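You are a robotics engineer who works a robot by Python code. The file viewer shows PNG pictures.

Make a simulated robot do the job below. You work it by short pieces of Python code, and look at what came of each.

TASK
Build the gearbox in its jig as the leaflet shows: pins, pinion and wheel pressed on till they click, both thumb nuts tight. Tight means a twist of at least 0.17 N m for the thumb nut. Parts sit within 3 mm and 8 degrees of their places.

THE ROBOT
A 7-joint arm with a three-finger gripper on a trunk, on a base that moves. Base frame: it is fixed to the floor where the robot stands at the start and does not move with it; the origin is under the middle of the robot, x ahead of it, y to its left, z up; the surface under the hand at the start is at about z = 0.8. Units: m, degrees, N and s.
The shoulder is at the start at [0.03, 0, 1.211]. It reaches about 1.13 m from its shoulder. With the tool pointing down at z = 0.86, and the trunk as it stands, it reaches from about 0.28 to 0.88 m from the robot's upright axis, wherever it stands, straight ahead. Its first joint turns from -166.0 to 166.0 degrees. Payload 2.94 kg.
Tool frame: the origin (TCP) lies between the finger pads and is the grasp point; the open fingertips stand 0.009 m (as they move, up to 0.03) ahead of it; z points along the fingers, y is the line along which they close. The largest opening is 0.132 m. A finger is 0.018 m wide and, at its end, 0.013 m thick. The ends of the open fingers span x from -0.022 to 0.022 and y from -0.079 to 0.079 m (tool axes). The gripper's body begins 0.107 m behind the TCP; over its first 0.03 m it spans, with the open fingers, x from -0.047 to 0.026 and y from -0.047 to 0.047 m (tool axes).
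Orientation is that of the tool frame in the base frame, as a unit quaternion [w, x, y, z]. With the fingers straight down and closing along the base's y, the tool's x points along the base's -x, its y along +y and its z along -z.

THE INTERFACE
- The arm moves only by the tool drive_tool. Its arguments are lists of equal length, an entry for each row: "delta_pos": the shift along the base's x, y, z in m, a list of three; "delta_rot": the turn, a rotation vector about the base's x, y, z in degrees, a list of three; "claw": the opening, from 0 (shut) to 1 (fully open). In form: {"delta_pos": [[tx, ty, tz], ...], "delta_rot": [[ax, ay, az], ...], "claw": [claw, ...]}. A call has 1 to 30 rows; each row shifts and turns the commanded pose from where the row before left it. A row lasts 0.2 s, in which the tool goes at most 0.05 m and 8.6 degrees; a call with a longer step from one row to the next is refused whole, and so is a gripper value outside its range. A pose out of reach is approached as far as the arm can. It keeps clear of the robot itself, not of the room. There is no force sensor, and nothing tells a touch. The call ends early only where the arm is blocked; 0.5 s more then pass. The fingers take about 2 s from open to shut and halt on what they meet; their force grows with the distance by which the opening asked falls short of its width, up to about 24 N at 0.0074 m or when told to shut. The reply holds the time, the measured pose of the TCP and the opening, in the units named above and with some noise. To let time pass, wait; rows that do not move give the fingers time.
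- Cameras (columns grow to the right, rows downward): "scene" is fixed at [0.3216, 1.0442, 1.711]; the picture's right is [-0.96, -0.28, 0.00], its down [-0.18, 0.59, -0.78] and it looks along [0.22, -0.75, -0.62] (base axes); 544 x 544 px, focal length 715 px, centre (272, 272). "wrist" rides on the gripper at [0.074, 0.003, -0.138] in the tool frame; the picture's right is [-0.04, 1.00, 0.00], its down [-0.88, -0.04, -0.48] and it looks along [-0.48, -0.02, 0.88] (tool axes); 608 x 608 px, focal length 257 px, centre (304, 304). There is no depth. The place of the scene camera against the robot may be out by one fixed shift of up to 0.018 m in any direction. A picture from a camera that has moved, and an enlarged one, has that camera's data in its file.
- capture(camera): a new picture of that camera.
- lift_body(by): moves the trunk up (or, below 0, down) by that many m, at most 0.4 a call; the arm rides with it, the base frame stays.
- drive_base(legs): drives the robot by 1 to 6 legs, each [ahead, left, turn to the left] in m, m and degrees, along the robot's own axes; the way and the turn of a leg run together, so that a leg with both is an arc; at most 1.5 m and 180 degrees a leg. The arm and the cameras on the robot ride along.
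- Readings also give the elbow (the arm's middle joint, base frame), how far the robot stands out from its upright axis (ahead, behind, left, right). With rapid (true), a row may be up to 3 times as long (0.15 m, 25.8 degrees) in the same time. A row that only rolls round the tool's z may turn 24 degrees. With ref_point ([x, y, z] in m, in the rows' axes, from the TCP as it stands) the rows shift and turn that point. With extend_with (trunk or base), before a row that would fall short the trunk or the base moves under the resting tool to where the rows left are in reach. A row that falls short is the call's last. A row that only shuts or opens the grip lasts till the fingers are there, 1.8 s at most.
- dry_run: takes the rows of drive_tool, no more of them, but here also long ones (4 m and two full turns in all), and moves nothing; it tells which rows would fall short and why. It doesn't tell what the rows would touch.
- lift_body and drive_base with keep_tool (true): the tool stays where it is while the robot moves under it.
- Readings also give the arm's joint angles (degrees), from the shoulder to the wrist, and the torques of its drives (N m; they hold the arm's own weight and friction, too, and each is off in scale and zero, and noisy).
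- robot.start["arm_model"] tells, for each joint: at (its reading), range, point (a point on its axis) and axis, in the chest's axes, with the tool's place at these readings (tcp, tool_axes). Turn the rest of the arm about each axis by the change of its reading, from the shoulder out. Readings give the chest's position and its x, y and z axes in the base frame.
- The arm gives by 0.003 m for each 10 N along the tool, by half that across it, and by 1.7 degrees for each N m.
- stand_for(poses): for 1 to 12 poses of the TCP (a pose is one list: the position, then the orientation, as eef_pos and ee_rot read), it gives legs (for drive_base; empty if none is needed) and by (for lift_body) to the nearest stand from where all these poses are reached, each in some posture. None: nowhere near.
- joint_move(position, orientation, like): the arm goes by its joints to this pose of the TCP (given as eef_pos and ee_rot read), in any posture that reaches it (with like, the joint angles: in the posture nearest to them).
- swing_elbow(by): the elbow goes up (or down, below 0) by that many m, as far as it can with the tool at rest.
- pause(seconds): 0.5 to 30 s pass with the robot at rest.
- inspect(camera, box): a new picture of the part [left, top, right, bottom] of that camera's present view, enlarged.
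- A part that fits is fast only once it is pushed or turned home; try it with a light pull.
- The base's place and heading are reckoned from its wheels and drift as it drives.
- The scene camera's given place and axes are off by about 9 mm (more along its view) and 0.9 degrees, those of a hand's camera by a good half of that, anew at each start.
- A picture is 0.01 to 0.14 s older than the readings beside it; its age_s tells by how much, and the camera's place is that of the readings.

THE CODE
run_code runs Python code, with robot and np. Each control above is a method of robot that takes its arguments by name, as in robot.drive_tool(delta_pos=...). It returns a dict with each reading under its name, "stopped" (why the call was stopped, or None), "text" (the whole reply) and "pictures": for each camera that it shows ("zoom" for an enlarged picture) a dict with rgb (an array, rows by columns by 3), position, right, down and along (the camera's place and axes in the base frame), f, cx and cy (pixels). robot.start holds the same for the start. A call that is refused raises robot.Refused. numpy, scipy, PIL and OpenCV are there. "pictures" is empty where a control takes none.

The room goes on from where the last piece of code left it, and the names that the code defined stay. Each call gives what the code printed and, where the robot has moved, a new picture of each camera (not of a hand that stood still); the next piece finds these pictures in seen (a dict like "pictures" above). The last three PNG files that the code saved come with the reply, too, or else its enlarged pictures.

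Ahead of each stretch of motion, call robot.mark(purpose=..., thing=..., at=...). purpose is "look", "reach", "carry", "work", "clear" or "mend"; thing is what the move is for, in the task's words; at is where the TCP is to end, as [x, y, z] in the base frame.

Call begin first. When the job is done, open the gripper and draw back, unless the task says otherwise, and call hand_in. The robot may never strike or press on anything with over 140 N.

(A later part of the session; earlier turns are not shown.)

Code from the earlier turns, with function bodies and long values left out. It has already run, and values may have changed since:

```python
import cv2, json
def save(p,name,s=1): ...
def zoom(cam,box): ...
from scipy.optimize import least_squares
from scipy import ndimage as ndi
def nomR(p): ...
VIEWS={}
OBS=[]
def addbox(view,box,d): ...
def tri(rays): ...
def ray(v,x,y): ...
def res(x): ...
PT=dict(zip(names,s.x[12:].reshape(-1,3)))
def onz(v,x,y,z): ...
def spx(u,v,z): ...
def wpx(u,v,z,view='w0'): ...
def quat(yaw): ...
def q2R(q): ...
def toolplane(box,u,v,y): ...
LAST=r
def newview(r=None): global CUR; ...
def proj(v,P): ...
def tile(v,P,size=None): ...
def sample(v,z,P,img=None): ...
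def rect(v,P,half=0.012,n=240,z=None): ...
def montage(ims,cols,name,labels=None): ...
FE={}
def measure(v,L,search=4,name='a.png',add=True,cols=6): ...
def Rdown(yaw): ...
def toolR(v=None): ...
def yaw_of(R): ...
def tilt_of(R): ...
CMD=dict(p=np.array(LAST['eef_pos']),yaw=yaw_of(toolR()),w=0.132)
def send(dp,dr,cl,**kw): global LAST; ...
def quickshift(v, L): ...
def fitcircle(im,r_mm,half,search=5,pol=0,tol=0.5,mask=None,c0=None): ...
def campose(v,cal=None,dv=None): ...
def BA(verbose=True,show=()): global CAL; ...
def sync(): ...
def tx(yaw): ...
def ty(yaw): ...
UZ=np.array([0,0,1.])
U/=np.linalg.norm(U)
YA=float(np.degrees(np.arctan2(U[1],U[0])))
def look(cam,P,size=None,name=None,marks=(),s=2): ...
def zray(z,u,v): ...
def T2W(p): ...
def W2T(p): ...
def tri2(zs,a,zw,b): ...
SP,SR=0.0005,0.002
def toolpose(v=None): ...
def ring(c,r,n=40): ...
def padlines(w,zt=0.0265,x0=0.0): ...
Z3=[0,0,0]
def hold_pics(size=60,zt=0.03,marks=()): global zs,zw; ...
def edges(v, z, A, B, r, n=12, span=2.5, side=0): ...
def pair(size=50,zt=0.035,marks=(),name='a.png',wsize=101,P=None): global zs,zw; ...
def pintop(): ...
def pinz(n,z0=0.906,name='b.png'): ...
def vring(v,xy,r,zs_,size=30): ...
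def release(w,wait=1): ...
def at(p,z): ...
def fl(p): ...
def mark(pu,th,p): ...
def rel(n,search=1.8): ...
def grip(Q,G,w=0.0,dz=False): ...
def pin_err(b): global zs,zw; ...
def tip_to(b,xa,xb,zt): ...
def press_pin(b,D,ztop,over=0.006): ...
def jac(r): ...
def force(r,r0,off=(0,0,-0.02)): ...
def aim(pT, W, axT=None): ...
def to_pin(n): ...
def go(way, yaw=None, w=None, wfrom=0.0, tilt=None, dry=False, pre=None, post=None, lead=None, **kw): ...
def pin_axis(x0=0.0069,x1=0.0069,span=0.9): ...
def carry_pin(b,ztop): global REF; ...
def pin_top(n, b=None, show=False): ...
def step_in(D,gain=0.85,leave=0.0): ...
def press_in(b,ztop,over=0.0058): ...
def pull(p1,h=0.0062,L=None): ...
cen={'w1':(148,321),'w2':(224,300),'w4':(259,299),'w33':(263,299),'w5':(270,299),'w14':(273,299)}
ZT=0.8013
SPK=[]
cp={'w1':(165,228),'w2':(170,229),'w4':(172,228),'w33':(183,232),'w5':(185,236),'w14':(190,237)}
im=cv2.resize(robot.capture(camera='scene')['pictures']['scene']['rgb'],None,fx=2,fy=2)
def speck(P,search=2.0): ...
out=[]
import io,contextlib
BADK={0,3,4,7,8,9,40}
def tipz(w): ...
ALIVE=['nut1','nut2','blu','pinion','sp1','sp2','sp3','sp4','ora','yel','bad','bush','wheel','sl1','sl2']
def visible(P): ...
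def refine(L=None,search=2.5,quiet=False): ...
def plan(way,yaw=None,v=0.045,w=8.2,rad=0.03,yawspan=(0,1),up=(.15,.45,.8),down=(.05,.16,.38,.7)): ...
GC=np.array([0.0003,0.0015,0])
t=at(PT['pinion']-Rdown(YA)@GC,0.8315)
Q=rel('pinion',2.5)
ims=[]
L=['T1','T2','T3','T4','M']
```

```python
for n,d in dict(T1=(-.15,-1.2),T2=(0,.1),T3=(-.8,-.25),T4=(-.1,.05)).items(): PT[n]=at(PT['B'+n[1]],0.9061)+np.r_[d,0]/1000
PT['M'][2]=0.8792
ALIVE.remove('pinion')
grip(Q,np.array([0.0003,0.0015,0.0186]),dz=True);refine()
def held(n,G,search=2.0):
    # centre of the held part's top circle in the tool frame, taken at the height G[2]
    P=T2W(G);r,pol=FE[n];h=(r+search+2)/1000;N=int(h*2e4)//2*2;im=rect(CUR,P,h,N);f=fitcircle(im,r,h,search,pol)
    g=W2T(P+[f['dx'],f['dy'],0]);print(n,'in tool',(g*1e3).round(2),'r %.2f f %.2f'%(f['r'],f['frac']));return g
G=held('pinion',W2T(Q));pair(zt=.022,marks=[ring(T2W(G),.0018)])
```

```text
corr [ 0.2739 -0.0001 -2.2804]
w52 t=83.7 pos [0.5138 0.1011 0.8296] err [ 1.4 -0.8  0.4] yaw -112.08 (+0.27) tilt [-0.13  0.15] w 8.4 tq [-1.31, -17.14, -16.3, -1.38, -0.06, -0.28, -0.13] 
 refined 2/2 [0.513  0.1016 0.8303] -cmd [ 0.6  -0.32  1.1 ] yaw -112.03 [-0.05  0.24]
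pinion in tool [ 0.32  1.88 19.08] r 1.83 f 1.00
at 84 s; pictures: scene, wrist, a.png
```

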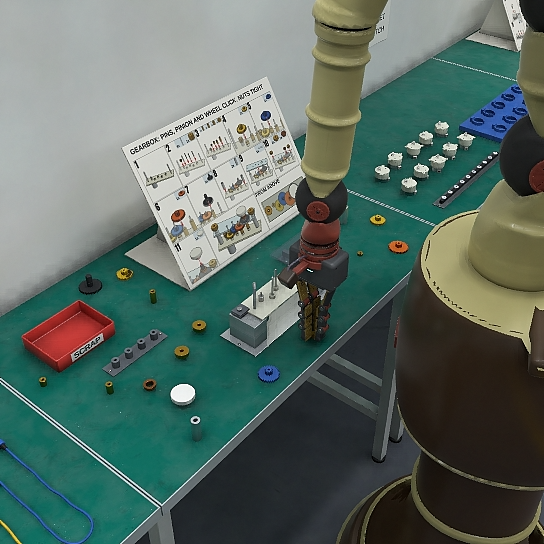

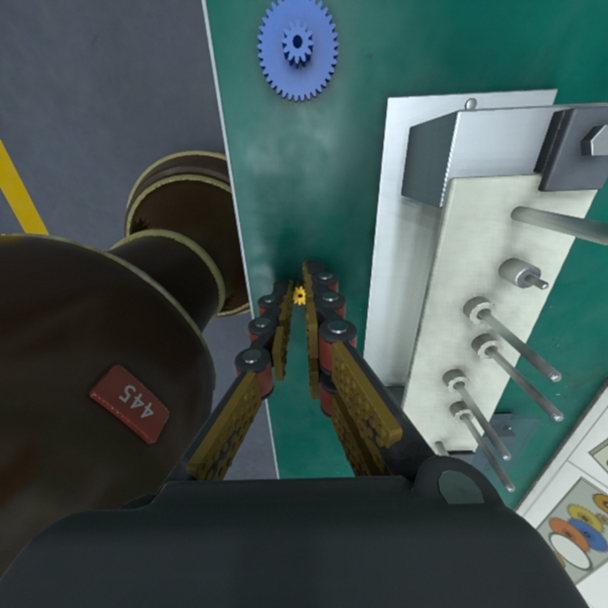

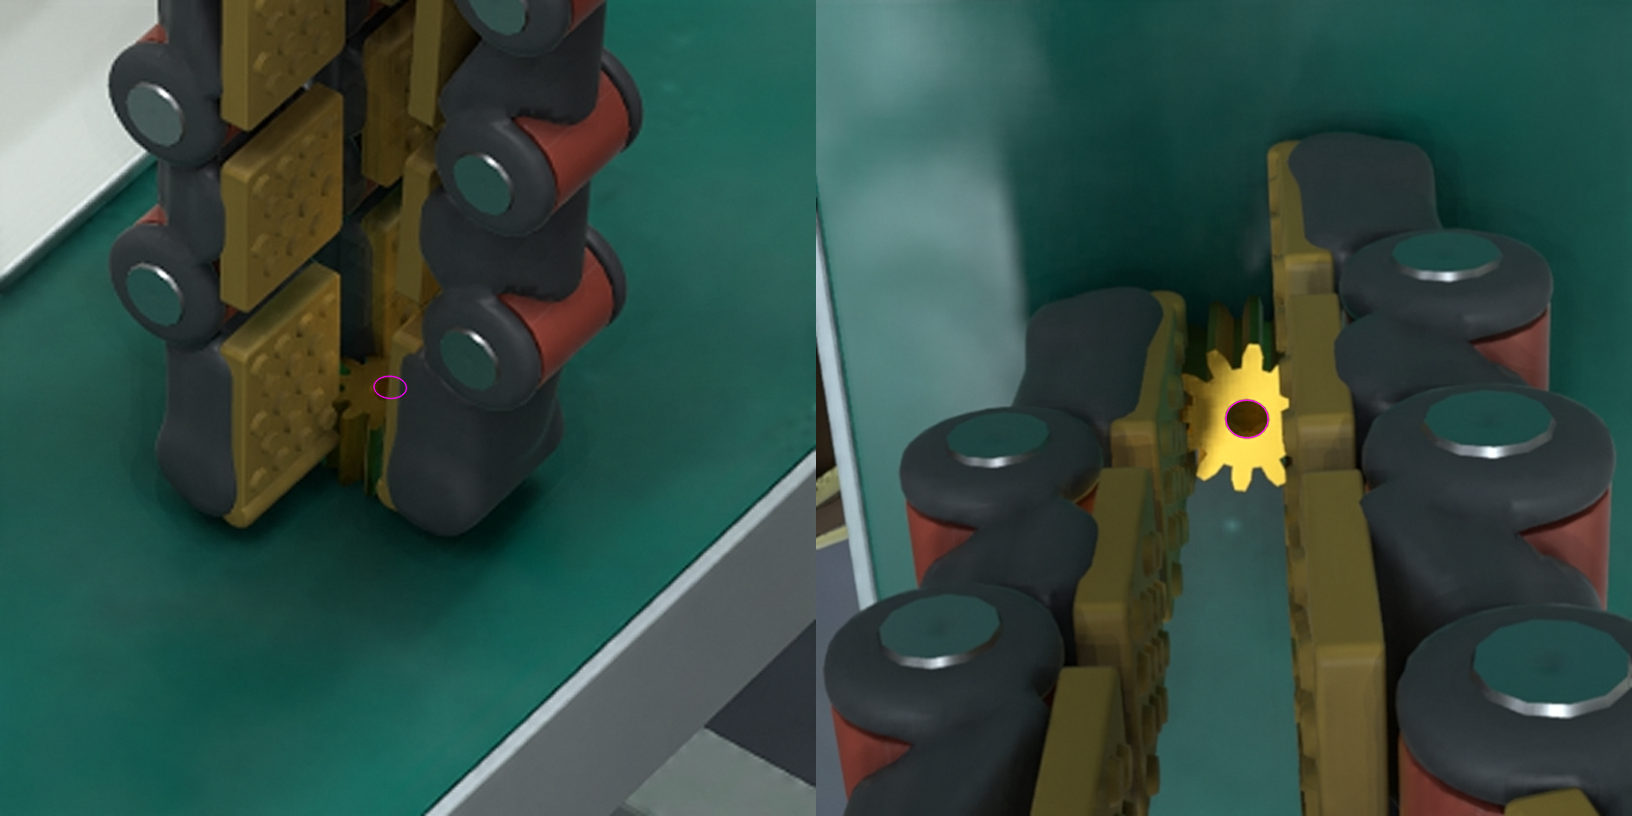

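```python
H=0.0099
t=PT['M']+0.0035*UZ-Rdown(YA)@(G+[0,0,H]);mark('carry','pinion',at(t,0.8703+G[2]+H))
go([at(CMD['p'],0.965),at(t,0.965),t],rad=0.03,yaw=YA);refine();REF=LAST
G=held('pinion',G)
def offs(G,H,target):
    b=T2W(G)-H*UZ;D=target-b;print('to target',(D*1e3).round(2));return D
D=offs(G,H,PT['M'])
pair(36,zt=.026,marks=[ring(T2W(G),.0018),ring(T2W(G)-H*UZ,.007),ring(PT['M'],.001),ring(at(PT['M'],.8703),.005)])
```

```text
w53 t=86.8 pos [0.6158 0.0974 0.9109] err [-0.2  0.4 -0.8] yaw -112.09 (+0.26) tilt [-0.13 -0.1 ] w 8.1 tq [-0.9, -19.87, -19.54, -5.64, 0.0, -0.18, -0.16] 
 refined 17/21 [0.6151 0.0973 0.9109] -cmd [-0.84  0.37 -0.76] yaw -112.07 [-0.1  -0.08]
pinion in tool [ 0.3   1.89 19.08] r 1.84 f 1.00
to target [ 0.81 -0.33 -2.75]
at 87 s; pictures: scene, wrist, a.png
```

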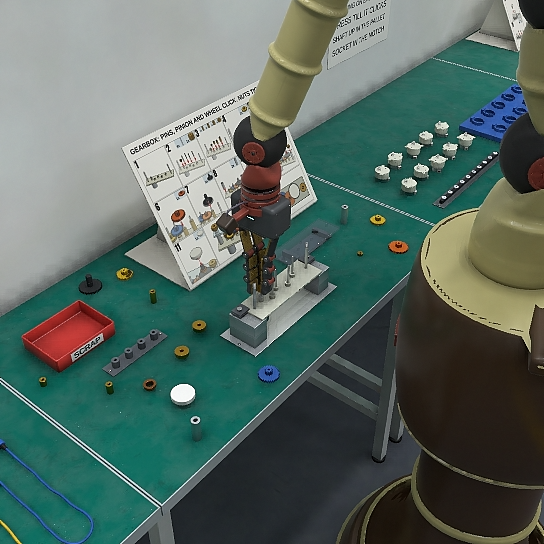

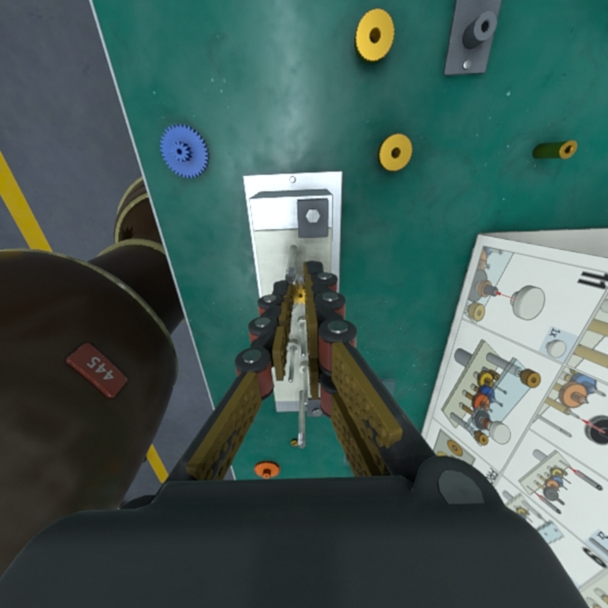

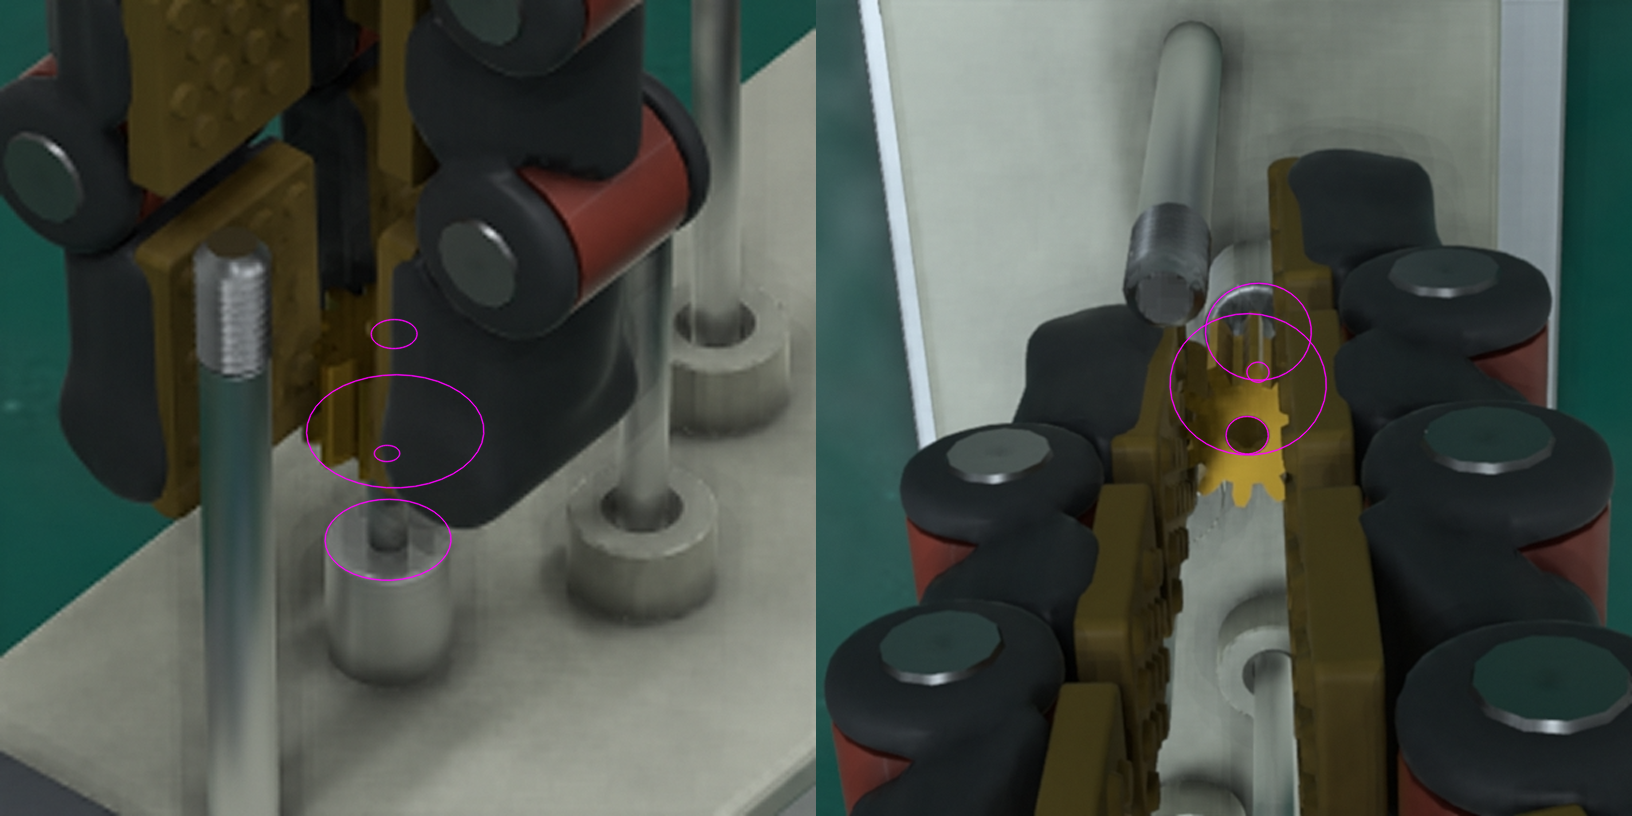

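```python
step_in(D,0.9,0.0005);refine();REF=LAST;D=offs(G,H,PT['M'])
```

```text
w54 t=88.0 pos [0.6167 0.096  0.9098] err [ 0.  -0.7  0.4] yaw -112.11 (+0.24) tilt [-0.05 -0.04] w 8.1 tq [-1.04, -20.14, -19.39, -5.02, 0.0, -0.29, -0.12] 
 refined 18/21 [0.616  0.0962 0.9092] -cmd [-0.71 -0.46 -0.21] yaw -112.08 [-0.08 -0.08]
to target [-0.05  0.79 -1.05]
at 88 s; pictures: scene, wrist, 962_zoom.png, 963_zoom.png, 964_zoom.png
```

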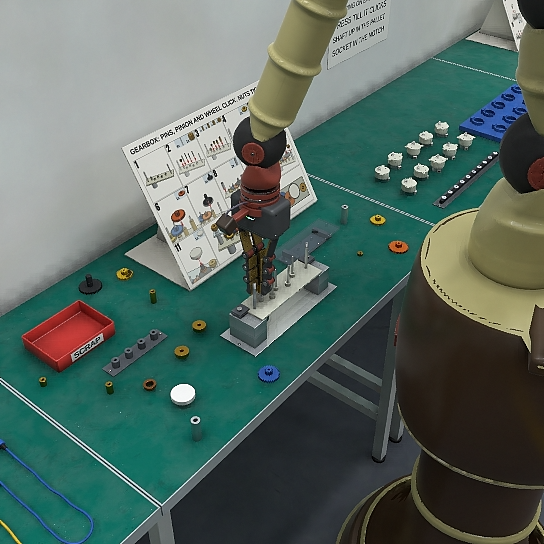

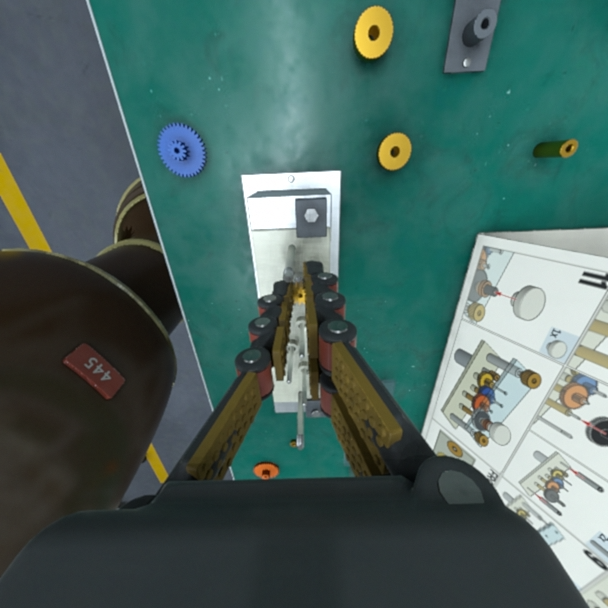

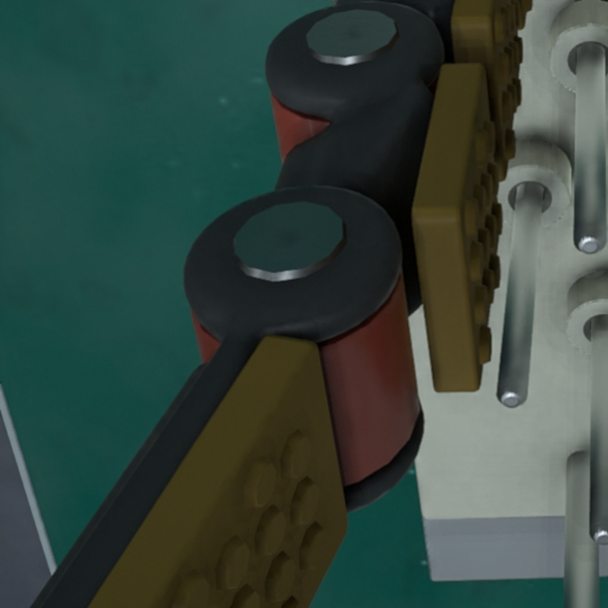

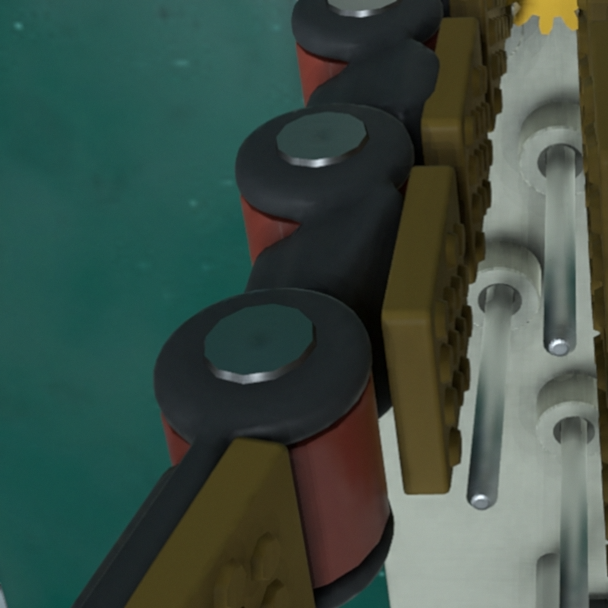

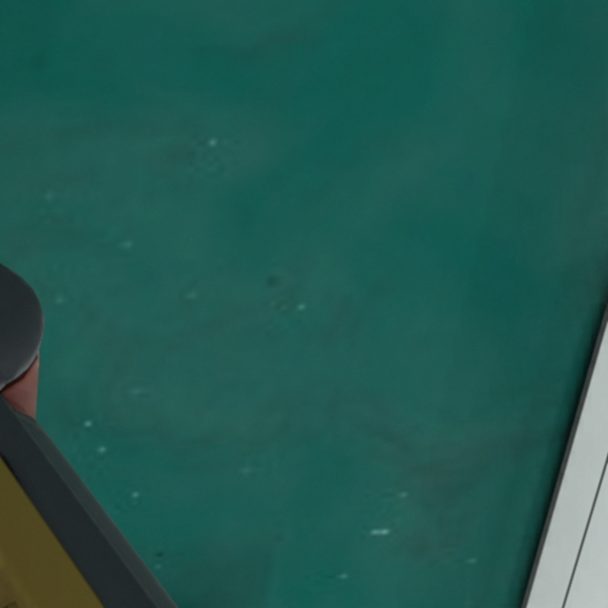

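```python
send([[0,0.0005,0],[0,0,-0.002],[0,0,-0.002]],[Z3]*3,[0]*3);refine();print(force(LAST,REF));G2=held('pinion',G);D=offs(G,H,PT['M']);pair(36,zt=.026)
```

```text
w55 t=88.8 pos [0.6174 0.0969 0.9048] err [ 0.7 -0.3 -0.6] yaw -112.10 (+0.25) tilt [-0.05  0.02] w 8.1 tq [-2.44, -18.89, -18.96, -5.37, 0.06, -0.58, -0.13] 
 refined 17/21 [0.6158 0.0973 0.9063] -cmd [-0.88  0.13  0.86] yaw -112.09 [-0.15 -0.02]
[-1.1 -2.3  3.1]
pinion in tool [ 0.3   1.89 19.08] r 1.84 f 1.00
to target [ 0.14 -0.28  1.89]
at 89 s; pictures: scene, wrist, a.png
```

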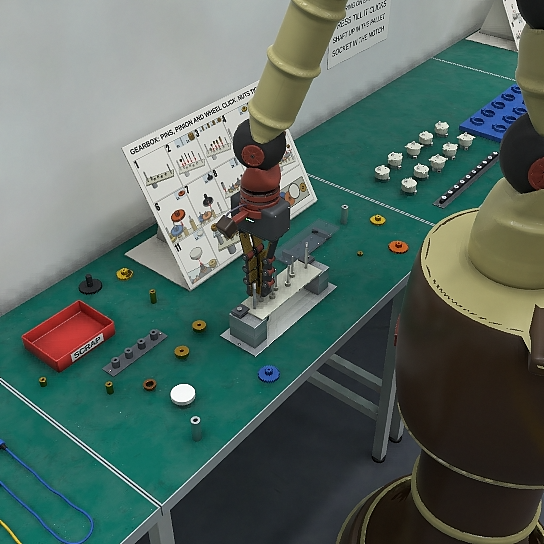

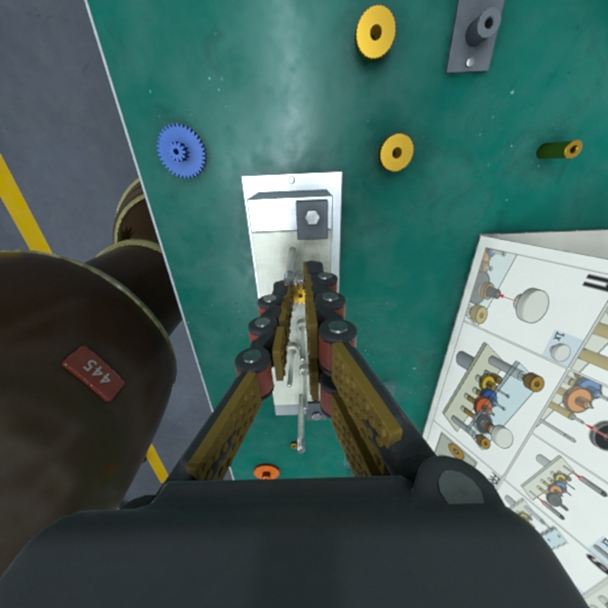

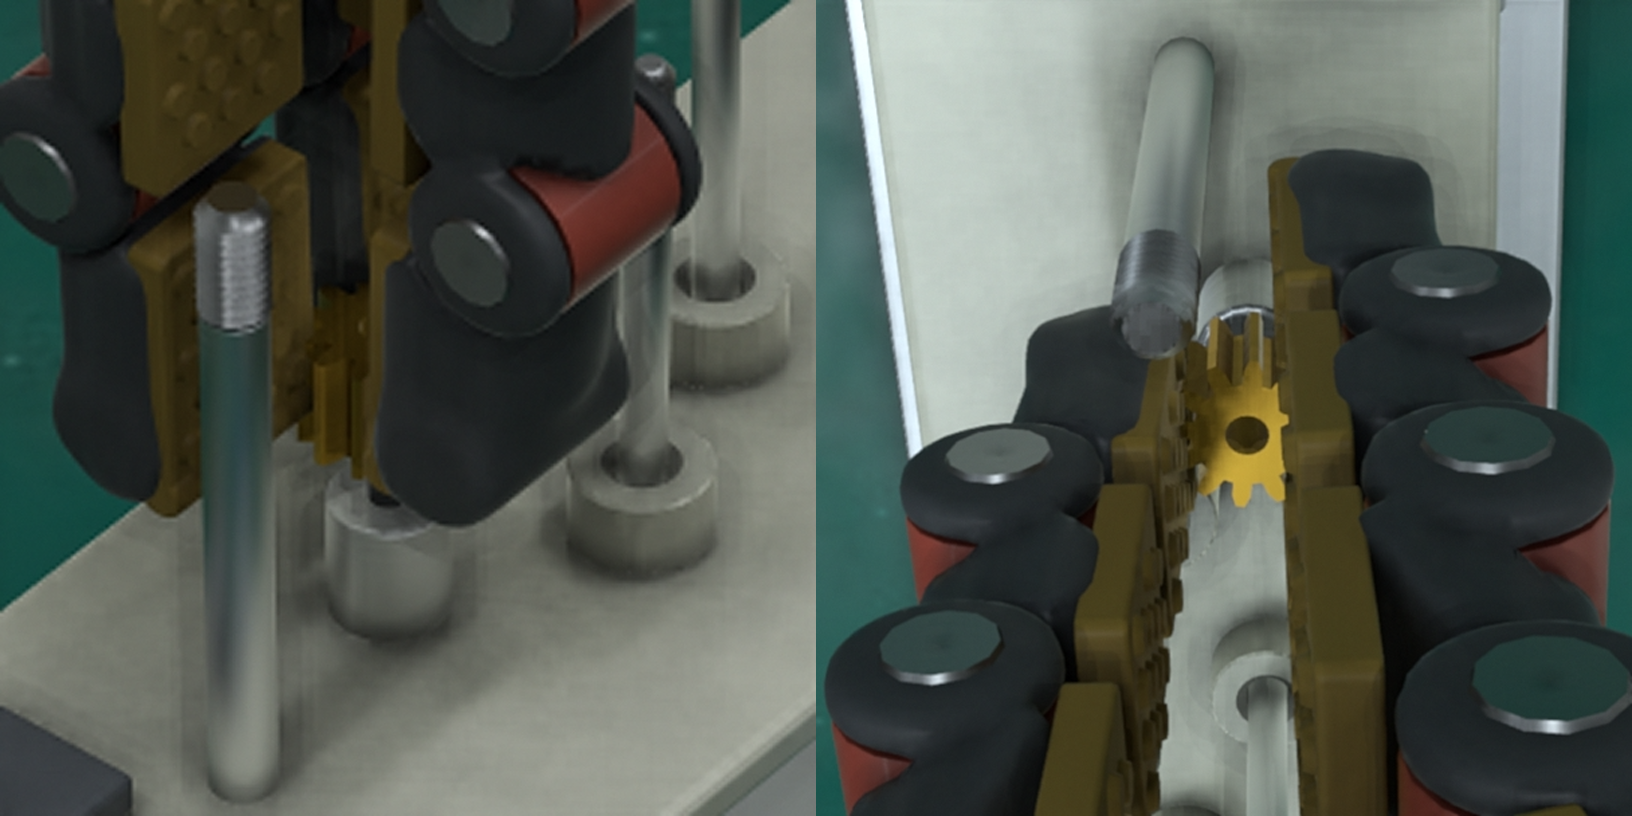

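```python
mark('work','pinion',at(CMD['p'],0.8993))
send([[-0.0001,-0.00005,-0.0024]]*5,[Z3]*5,[0]*5);p1=refine();print(force(LAST,REF));G2=held('pinion',G);D=offs(G,H,at(PT['M'],.8703));pair(36,zt=.026)
```

```text
w56 t=90.0 pos [0.6162 0.0952 0.899 ] err [ 0.  -1.7  5.6] yaw -112.13 (+0.22) tilt [-0.03 -0.22] w 8.1 tq [0.27, -14.53, -15.11, -4.5, -0.22, -1.03, -0.15] 
 refined 16/21 [0.6156 0.0968 0.8988] -cmd [-0.62 -0.12  5.37] yaw -112.08 [-0.06 -0.2 ]
[-3.   2.7 15.1]
pinion in tool [ 0.39  1.89 19.08] r 1.85 f 1.00
to target [0.32 0.19 0.47]
at 90 s; pictures: scene, wrist, a.png
```

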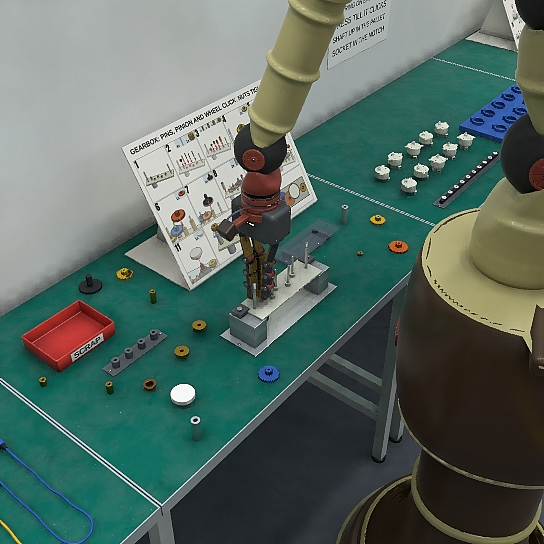

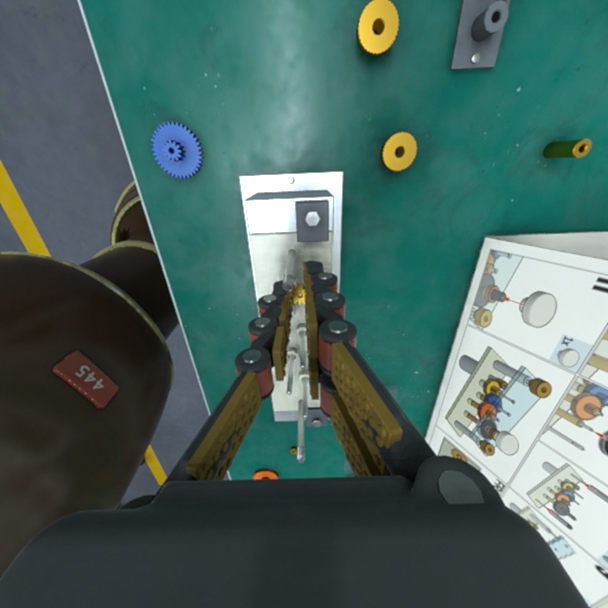

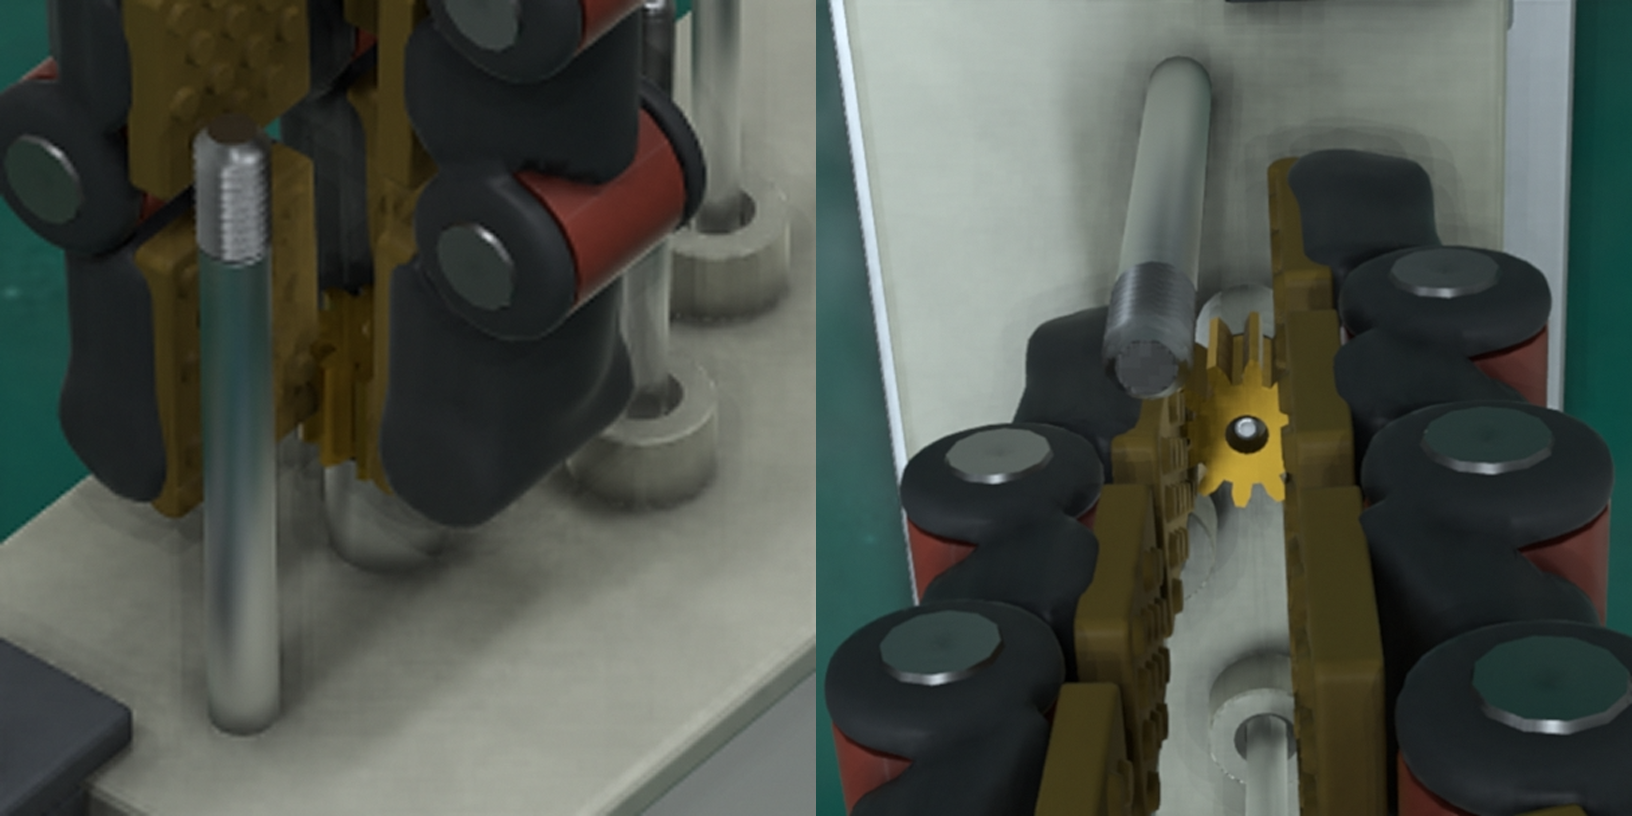

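```python
send([[0,0,-0.002]],[Z3],[0]);p2_=refine();print(force(LAST,REF),'moved %.2f'%((p2_[2]-p1[2])*1e3))
if p1[2]-p2_[2]<0.0004: print(pull(p2_,0.0088))
G2=held('pinion',G);pair(36,zt=.026)
```

```text
w57 t=90.4 pos [0.6163 0.0952 0.8988] err [ 0.1 -1.7  7.4] yaw -112.18 (+0.17) tilt [-0.05  0.08] w 8.1 tq [-0.04, -13.01, -14.12, -5.12, -0.15, -1.95, -0.14] 
 refined 18/21 [0.6157 0.0968 0.8986] -cmd [-0.53 -0.11  7.21] yaw -112.09 [-0.04 -0.01]
[-6.   1.8 21.8] moved -0.16
w58 t=91.0 pos [0.6163 0.0952 0.8986] err [ 0.1 -1.7 -1.6] yaw -112.12 (+0.23) tilt [0.04 0.15] w 8.1 tq [-0.82, -23.26, -22.15, -6.85, -0.26, -0.76, -0.07] 
 refined 16/21 [0.6157 0.0968 0.8983] -cmd [-0.49 -0.09 -1.91] yaw -112.12 [-0.    0.09]
[-1.5  1.3 -5.5] rise -0.32
True
pinion in tool [ 0.1   1.85 19.08] r 1.85 f 1.00
at 91 s; pictures: scene, wrist, a.png
```

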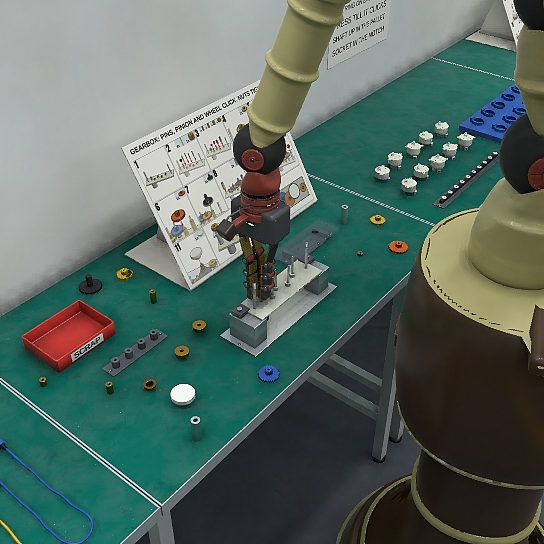

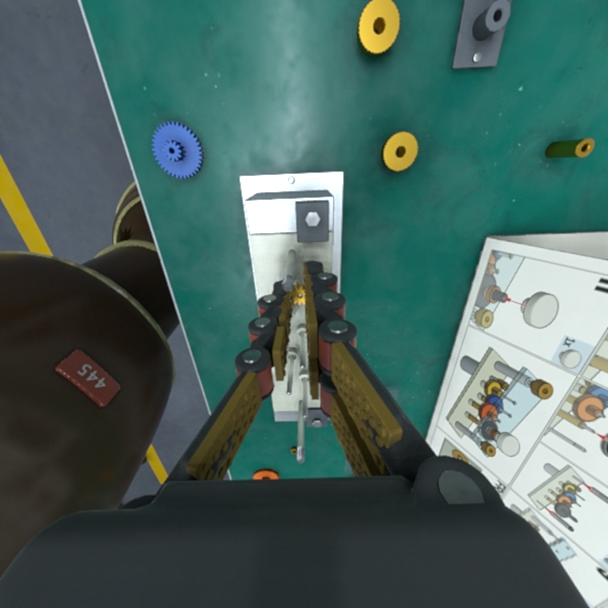

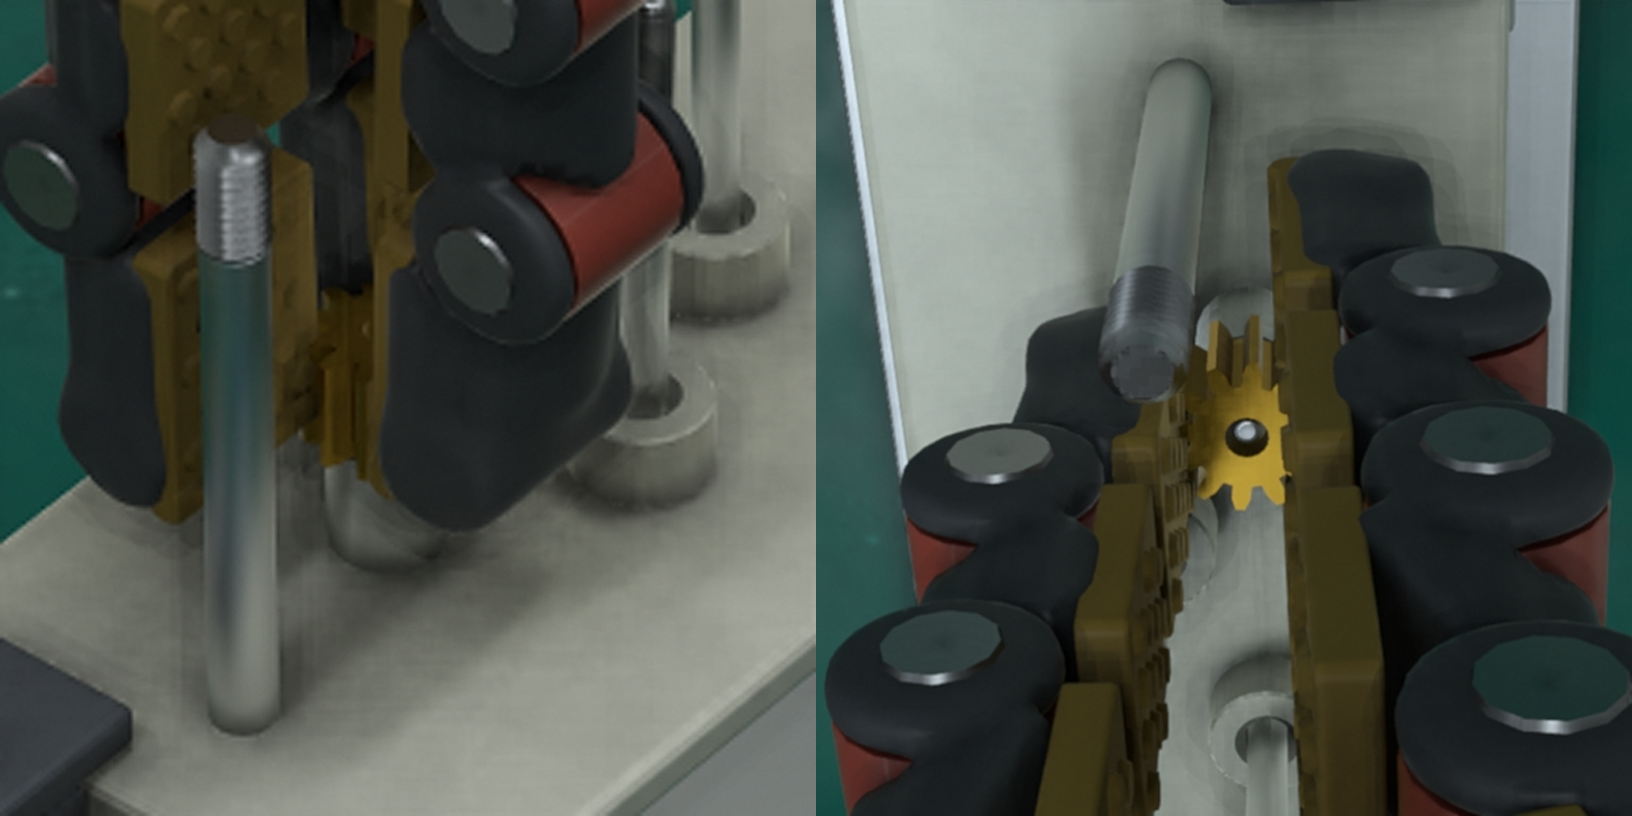

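```python
for n in ['sp1','sp2','sp3','sp4','yel','blu','ora','blk','sl1','sl2','nut1','nut2','bush','wheel']: print(n,PT[n],'h %.1f'%((PT[n][2]-ZT)*1e3))
def footprint(tcp,yaw,w,z=None):
    R=Rdown(yaw);out=[]
    for (a,b,c,d) in [(.004,.0245,w/2,w/2+.021),(-.0245,-.004,w/2,w/2+.021),(-.0115,.0115,-w/2,-w/2-.021)]:
        P=np.array(tcp)+np.array([[a,c,0],[b,c,0],[b,d,0],[a,d,0],[a,c,0]])@R.T;P[:,2]=z if z is not None else ZT;out.append(P)
    return out
look('scene',PT['sp2'],90,'a.png',footprint(PT['sp2'],YA,.024)+footprint(PT['sp2'],YA,.024,ZT+.03))
c1=spx(25+340/1088*100,340+222/1088*100,ZT+.03);c0=spx(25+372/1088*100,340+355/1088*100,ZT);print(c1,c0,(c0-PT['sp2'])@U,(c1-PT['sp2'])@U)
t=at(PT['sp2']-Rdown(YA)@GC,0.835)
go([at(CMD['p'],0.962),at(t,0.93),t],dry=True)
```

```text
sp1 [ 0.4835 -0.1682  0.8068] h 5.5
sp2 [0.9256 0.3467 0.814 ] h 12.7
sp3 [0.8102 0.3297 0.821 ] h 19.7
sp4 [0.8356 0.095  0.8279] h 26.6
yel [ 0.4695 -0.302   0.8152] h 13.9
blu [0.5674 0.2169 0.8152] h 13.9
ora [ 0.4101 -0.2142  0.8152] h 13.9
blk [0.9734 0.0897 0.8314] h 30.1
sl1 [0.6362 0.3778 0.8438] h 42.5
sl2 [ 0.5415 -0.2758  0.8439] h 42.6
nut1 [0.722  0.1451 0.815 ] h 13.7
nut2 [0.727  0.2168 0.8151] h 13.8
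bush [0.7504 0.3018 0.8111] h 9.8
wheel [0.6861 0.3113 0.8187] h 17.4
[0.9147 0.3142 0.8313] [0.9154 0.314  0.8013] 0.03410533109971059 0.034208973367363456
19 every row is in reach
at 91 s; pictures: scene, wrist, a.png
```

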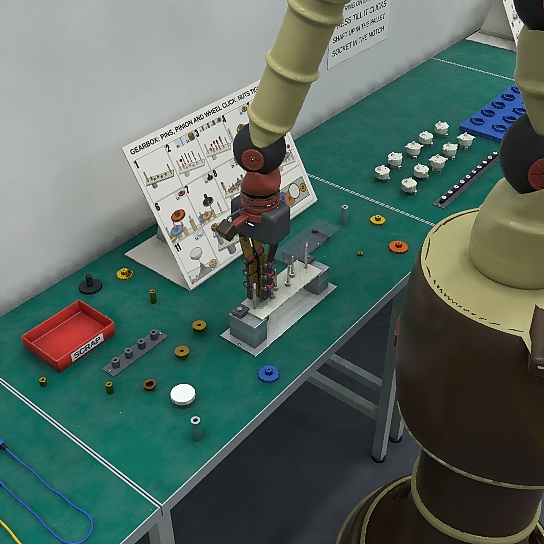

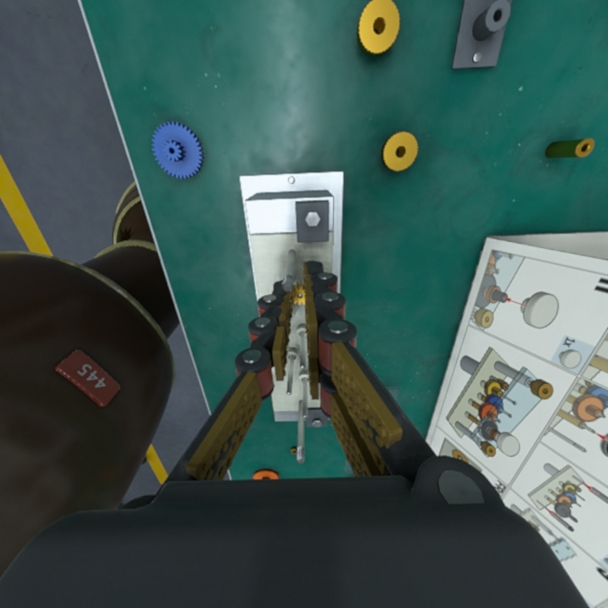

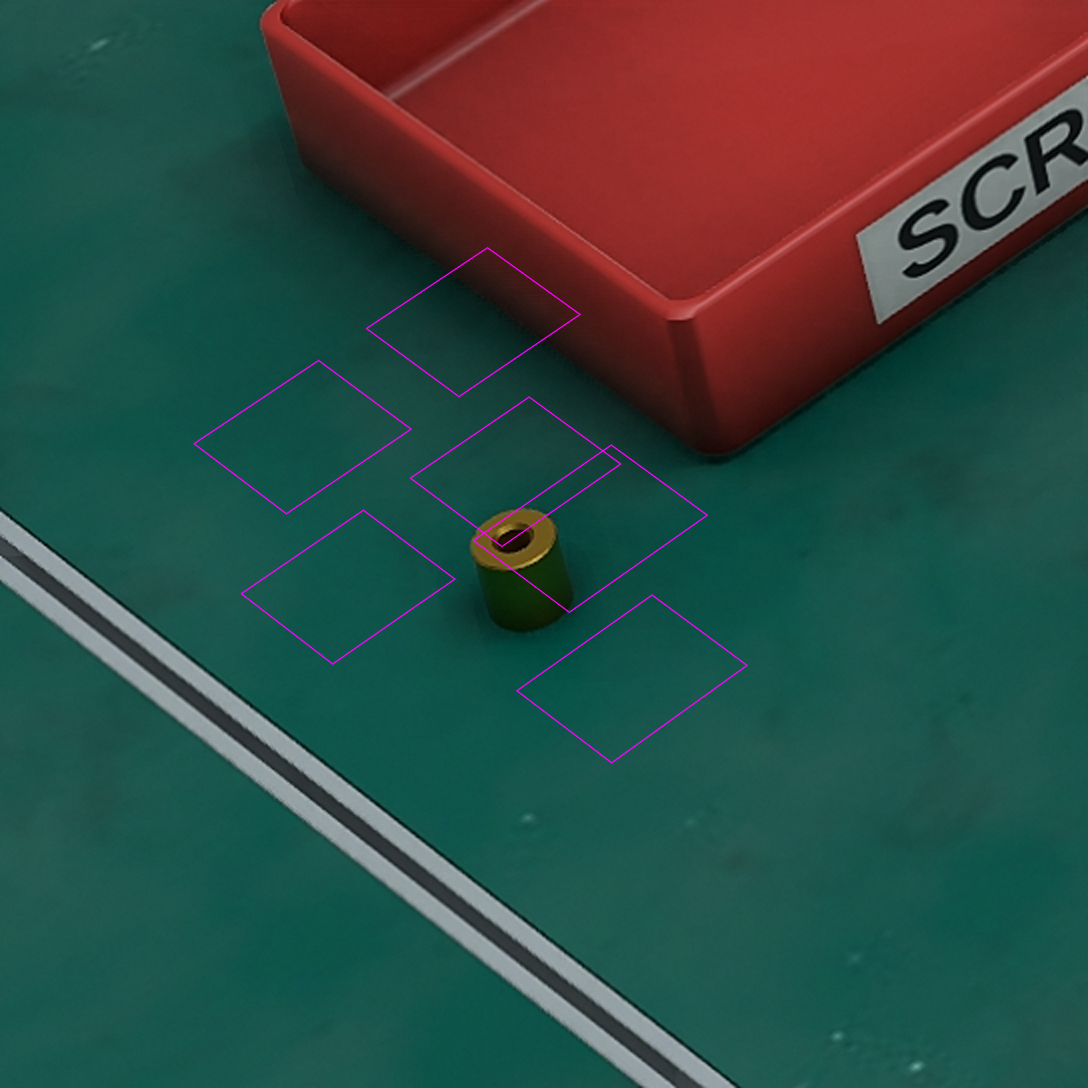

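```python
GC=np.array([0.0003,0.0016,0])
def reach(n,yaw,clear,w,thing,pre=0.017,up=0.962,zvia=0.93,extra=0.003,via=(),rad=0.03,wfrom=.2,yawspan=(0.12,0.85),gc=None):
    global Q,ZG
    ZG=ZT+clear+tipz(min(w,.041));t=at(PT[n]-Rdown(yaw)@(GC if gc is None else gc),ZG+extra)
    mark('reach',thing,at(t,ZG))
    go([at(CMD['p'],up),*via,at(t,zvia),t],pre=pre,w=w,wfrom=wfrom,rad=rad,yaw=yaw,yawspan=yawspan)
    refine();Q=rel(n,3.0);print(n,'in tool',(W2T(Q)*1e3).round(2));pair(zt=.022,marks=[Q])
def take(n,w=0.0,gc=None):
    global G,H
    if n in ALIVE: ALIVE.remove(n)
    g=GC if gc is None else gc
    grip(Q,np.array([g[0],g[1],ZG-Q[2]]),w,dz=True);refine();G=held(n,W2T(Q));H=PT[n][2]-ZT;pair(zt=.022,marks=[ring(T2W(G),FE[n][0]/1000)])
reach('sp2',YA,0.003,0.024,'spacer',extra=0.004)
```

```text
w59 t=95.8 pos [0.9252 0.3462 0.8354] err [ 1.2 -0.8  0.3] yaw -112.14 (+0.21) tilt [-0.14  0.14] w 24.4 tq [-1.79, -40.7, -26.25, -10.05, -0.1, -0.32, -0.06] 
 refined 21/23 [0.9247 0.3468 0.8348] -cmd [ 0.65 -0.23 -0.33] yaw -112.16 [-0.19  0.12]
sp2 in tool [ 0.2   0.86 20.79]
at 96 s; pictures: scene, wrist, a.png
```

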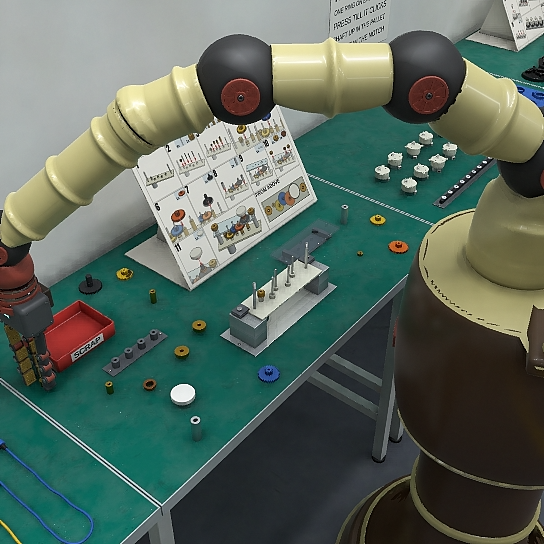

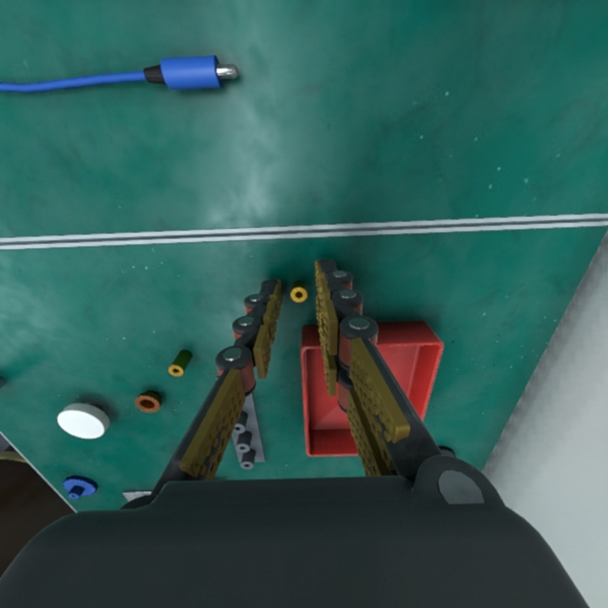

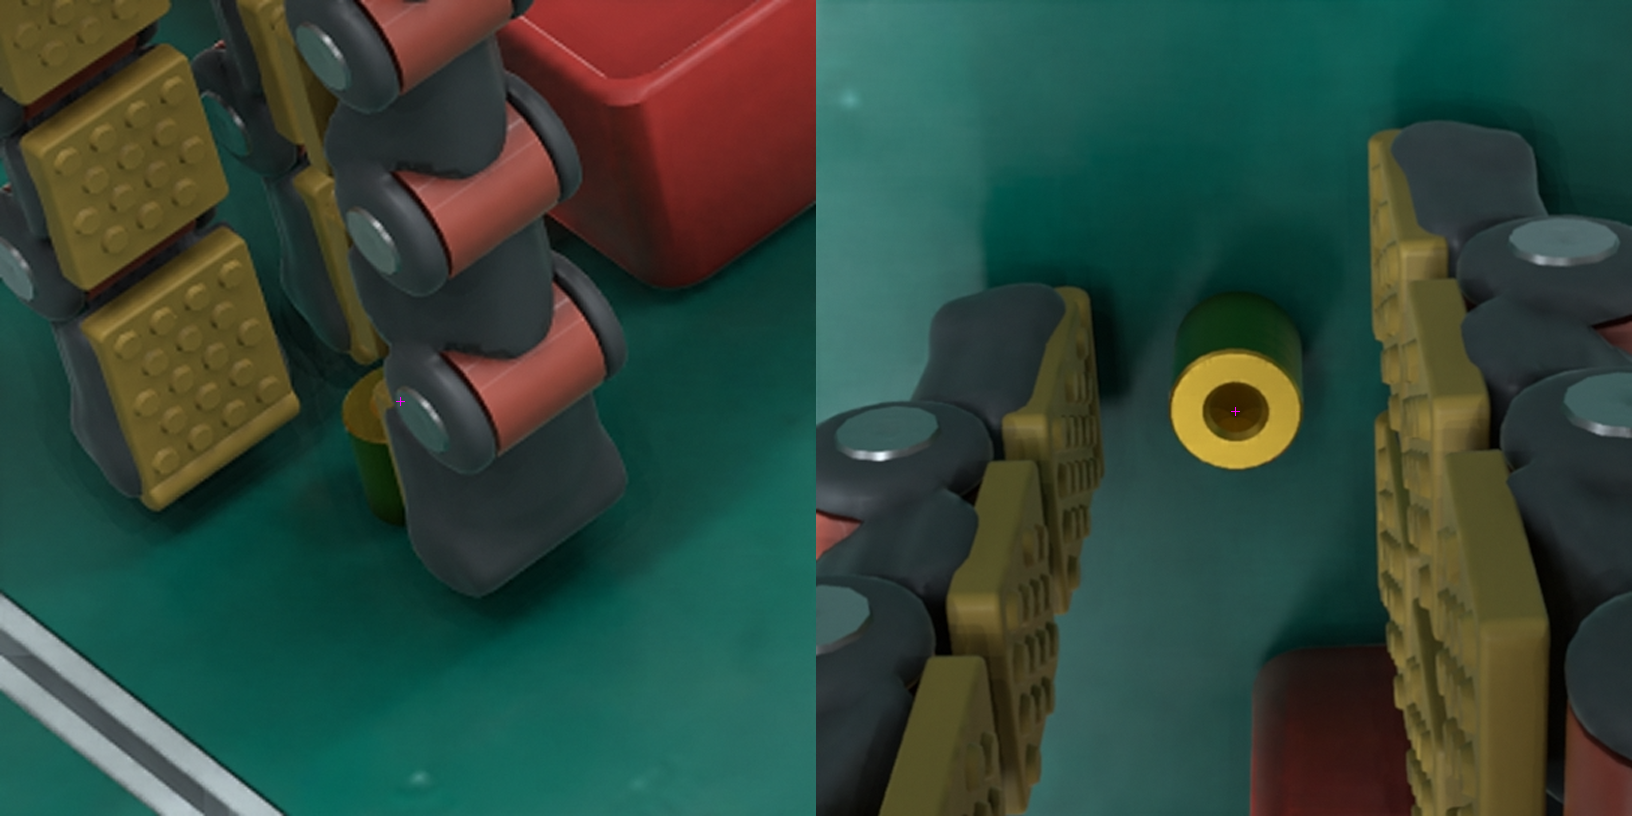

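```python
def take(n,w=0.0,gc=None,fe=None):
    global G,H
    if n in ALIVE: ALIVE.remove(n)
    g=GC if gc is None else gc
    grip(Q,np.array([g[0],g[1],ZG-Q[2]]),w,dz=True);refine()
    if fe: FE[n]=fe
    G=held(n,W2T(Q));H=PT[n][2]-ZT
    pair(zt=.022,marks=[ring(T2W(G),FE[n][0]/1000)],name='c.png')
def carry(n,top,yaw,seat,thing,up=0.93,zvia=None,via=(),gap=0.004,rad=0.035,yawspan=(0.1,0.8),lead=None):
    global G,D,REF
    t=top+gap*UZ-Rdown(yaw)@(G+[0,0,H]);mark('carry',thing,at(t,seat+G[2]+H))
    zv=zvia or max(0.925+G[2]+H+0.012,t[2]+0.03)
    go([at(CMD['p'],up),*via,at(t,zv),t],rad=rad,yaw=yaw,yawspan=yawspan,lead=lead);refine();REF=LAST
    G=held(n,G);D=offs(G,H,top)
    pair(40,zt=.03,marks=[ring(T2W(G),FE[n][0]/1000),ring(T2W(G)-H*UZ,.006),ring(top,.001)])
take('sp2',fe=(2.9,1))
assert 0.007<LAST['gripper_width']<0.013
carry('sp2',PT['T2'],YA,0.8661,'spacer')
```

```text
corr [-0.7343  0.1708 -3.6689]
w60 t=97.3 pos [0.9232 0.3461 0.83  ] err [-0.1 -1.1 -1.5] yaw -112.19 (+0.16) tilt [-0.28  0.18] w 8.6 tq [-1.29, -40.61, -26.53, -10.3, -0.05, -0.23, -0.13] 
 refined 20/22 [0.9241 0.347  0.8304] -cmd [ 0.77 -0.22 -1.05] yaw -112.15 [-0.26  0.17]
sp2 in tool [ 0.25  1.82 16.41] r 2.84 f 0.77
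w61 t=101.4 pos [0.6009 0.0569 0.9397] err [ 0.8 -2.1  0.5] yaw -112.16 (+0.19) tilt [-0.24  0.19] w 8.3 tq [-1.71, -18.58, -19.02, -5.59, -0.02, -0.32, -0.11] 
 refined 16/19 [0.5997 0.0581 0.9399] -cmd [-0.39 -0.88  0.71] yaw -112.16 [-0.22  0.19]
sp2 in tool [-0.23  1.76 16.41] r 2.89 f 0.90
to target [ 0.67  1.36 -4.71]
at 101 s; pictures: scene, wrist, c.png, a.png
```

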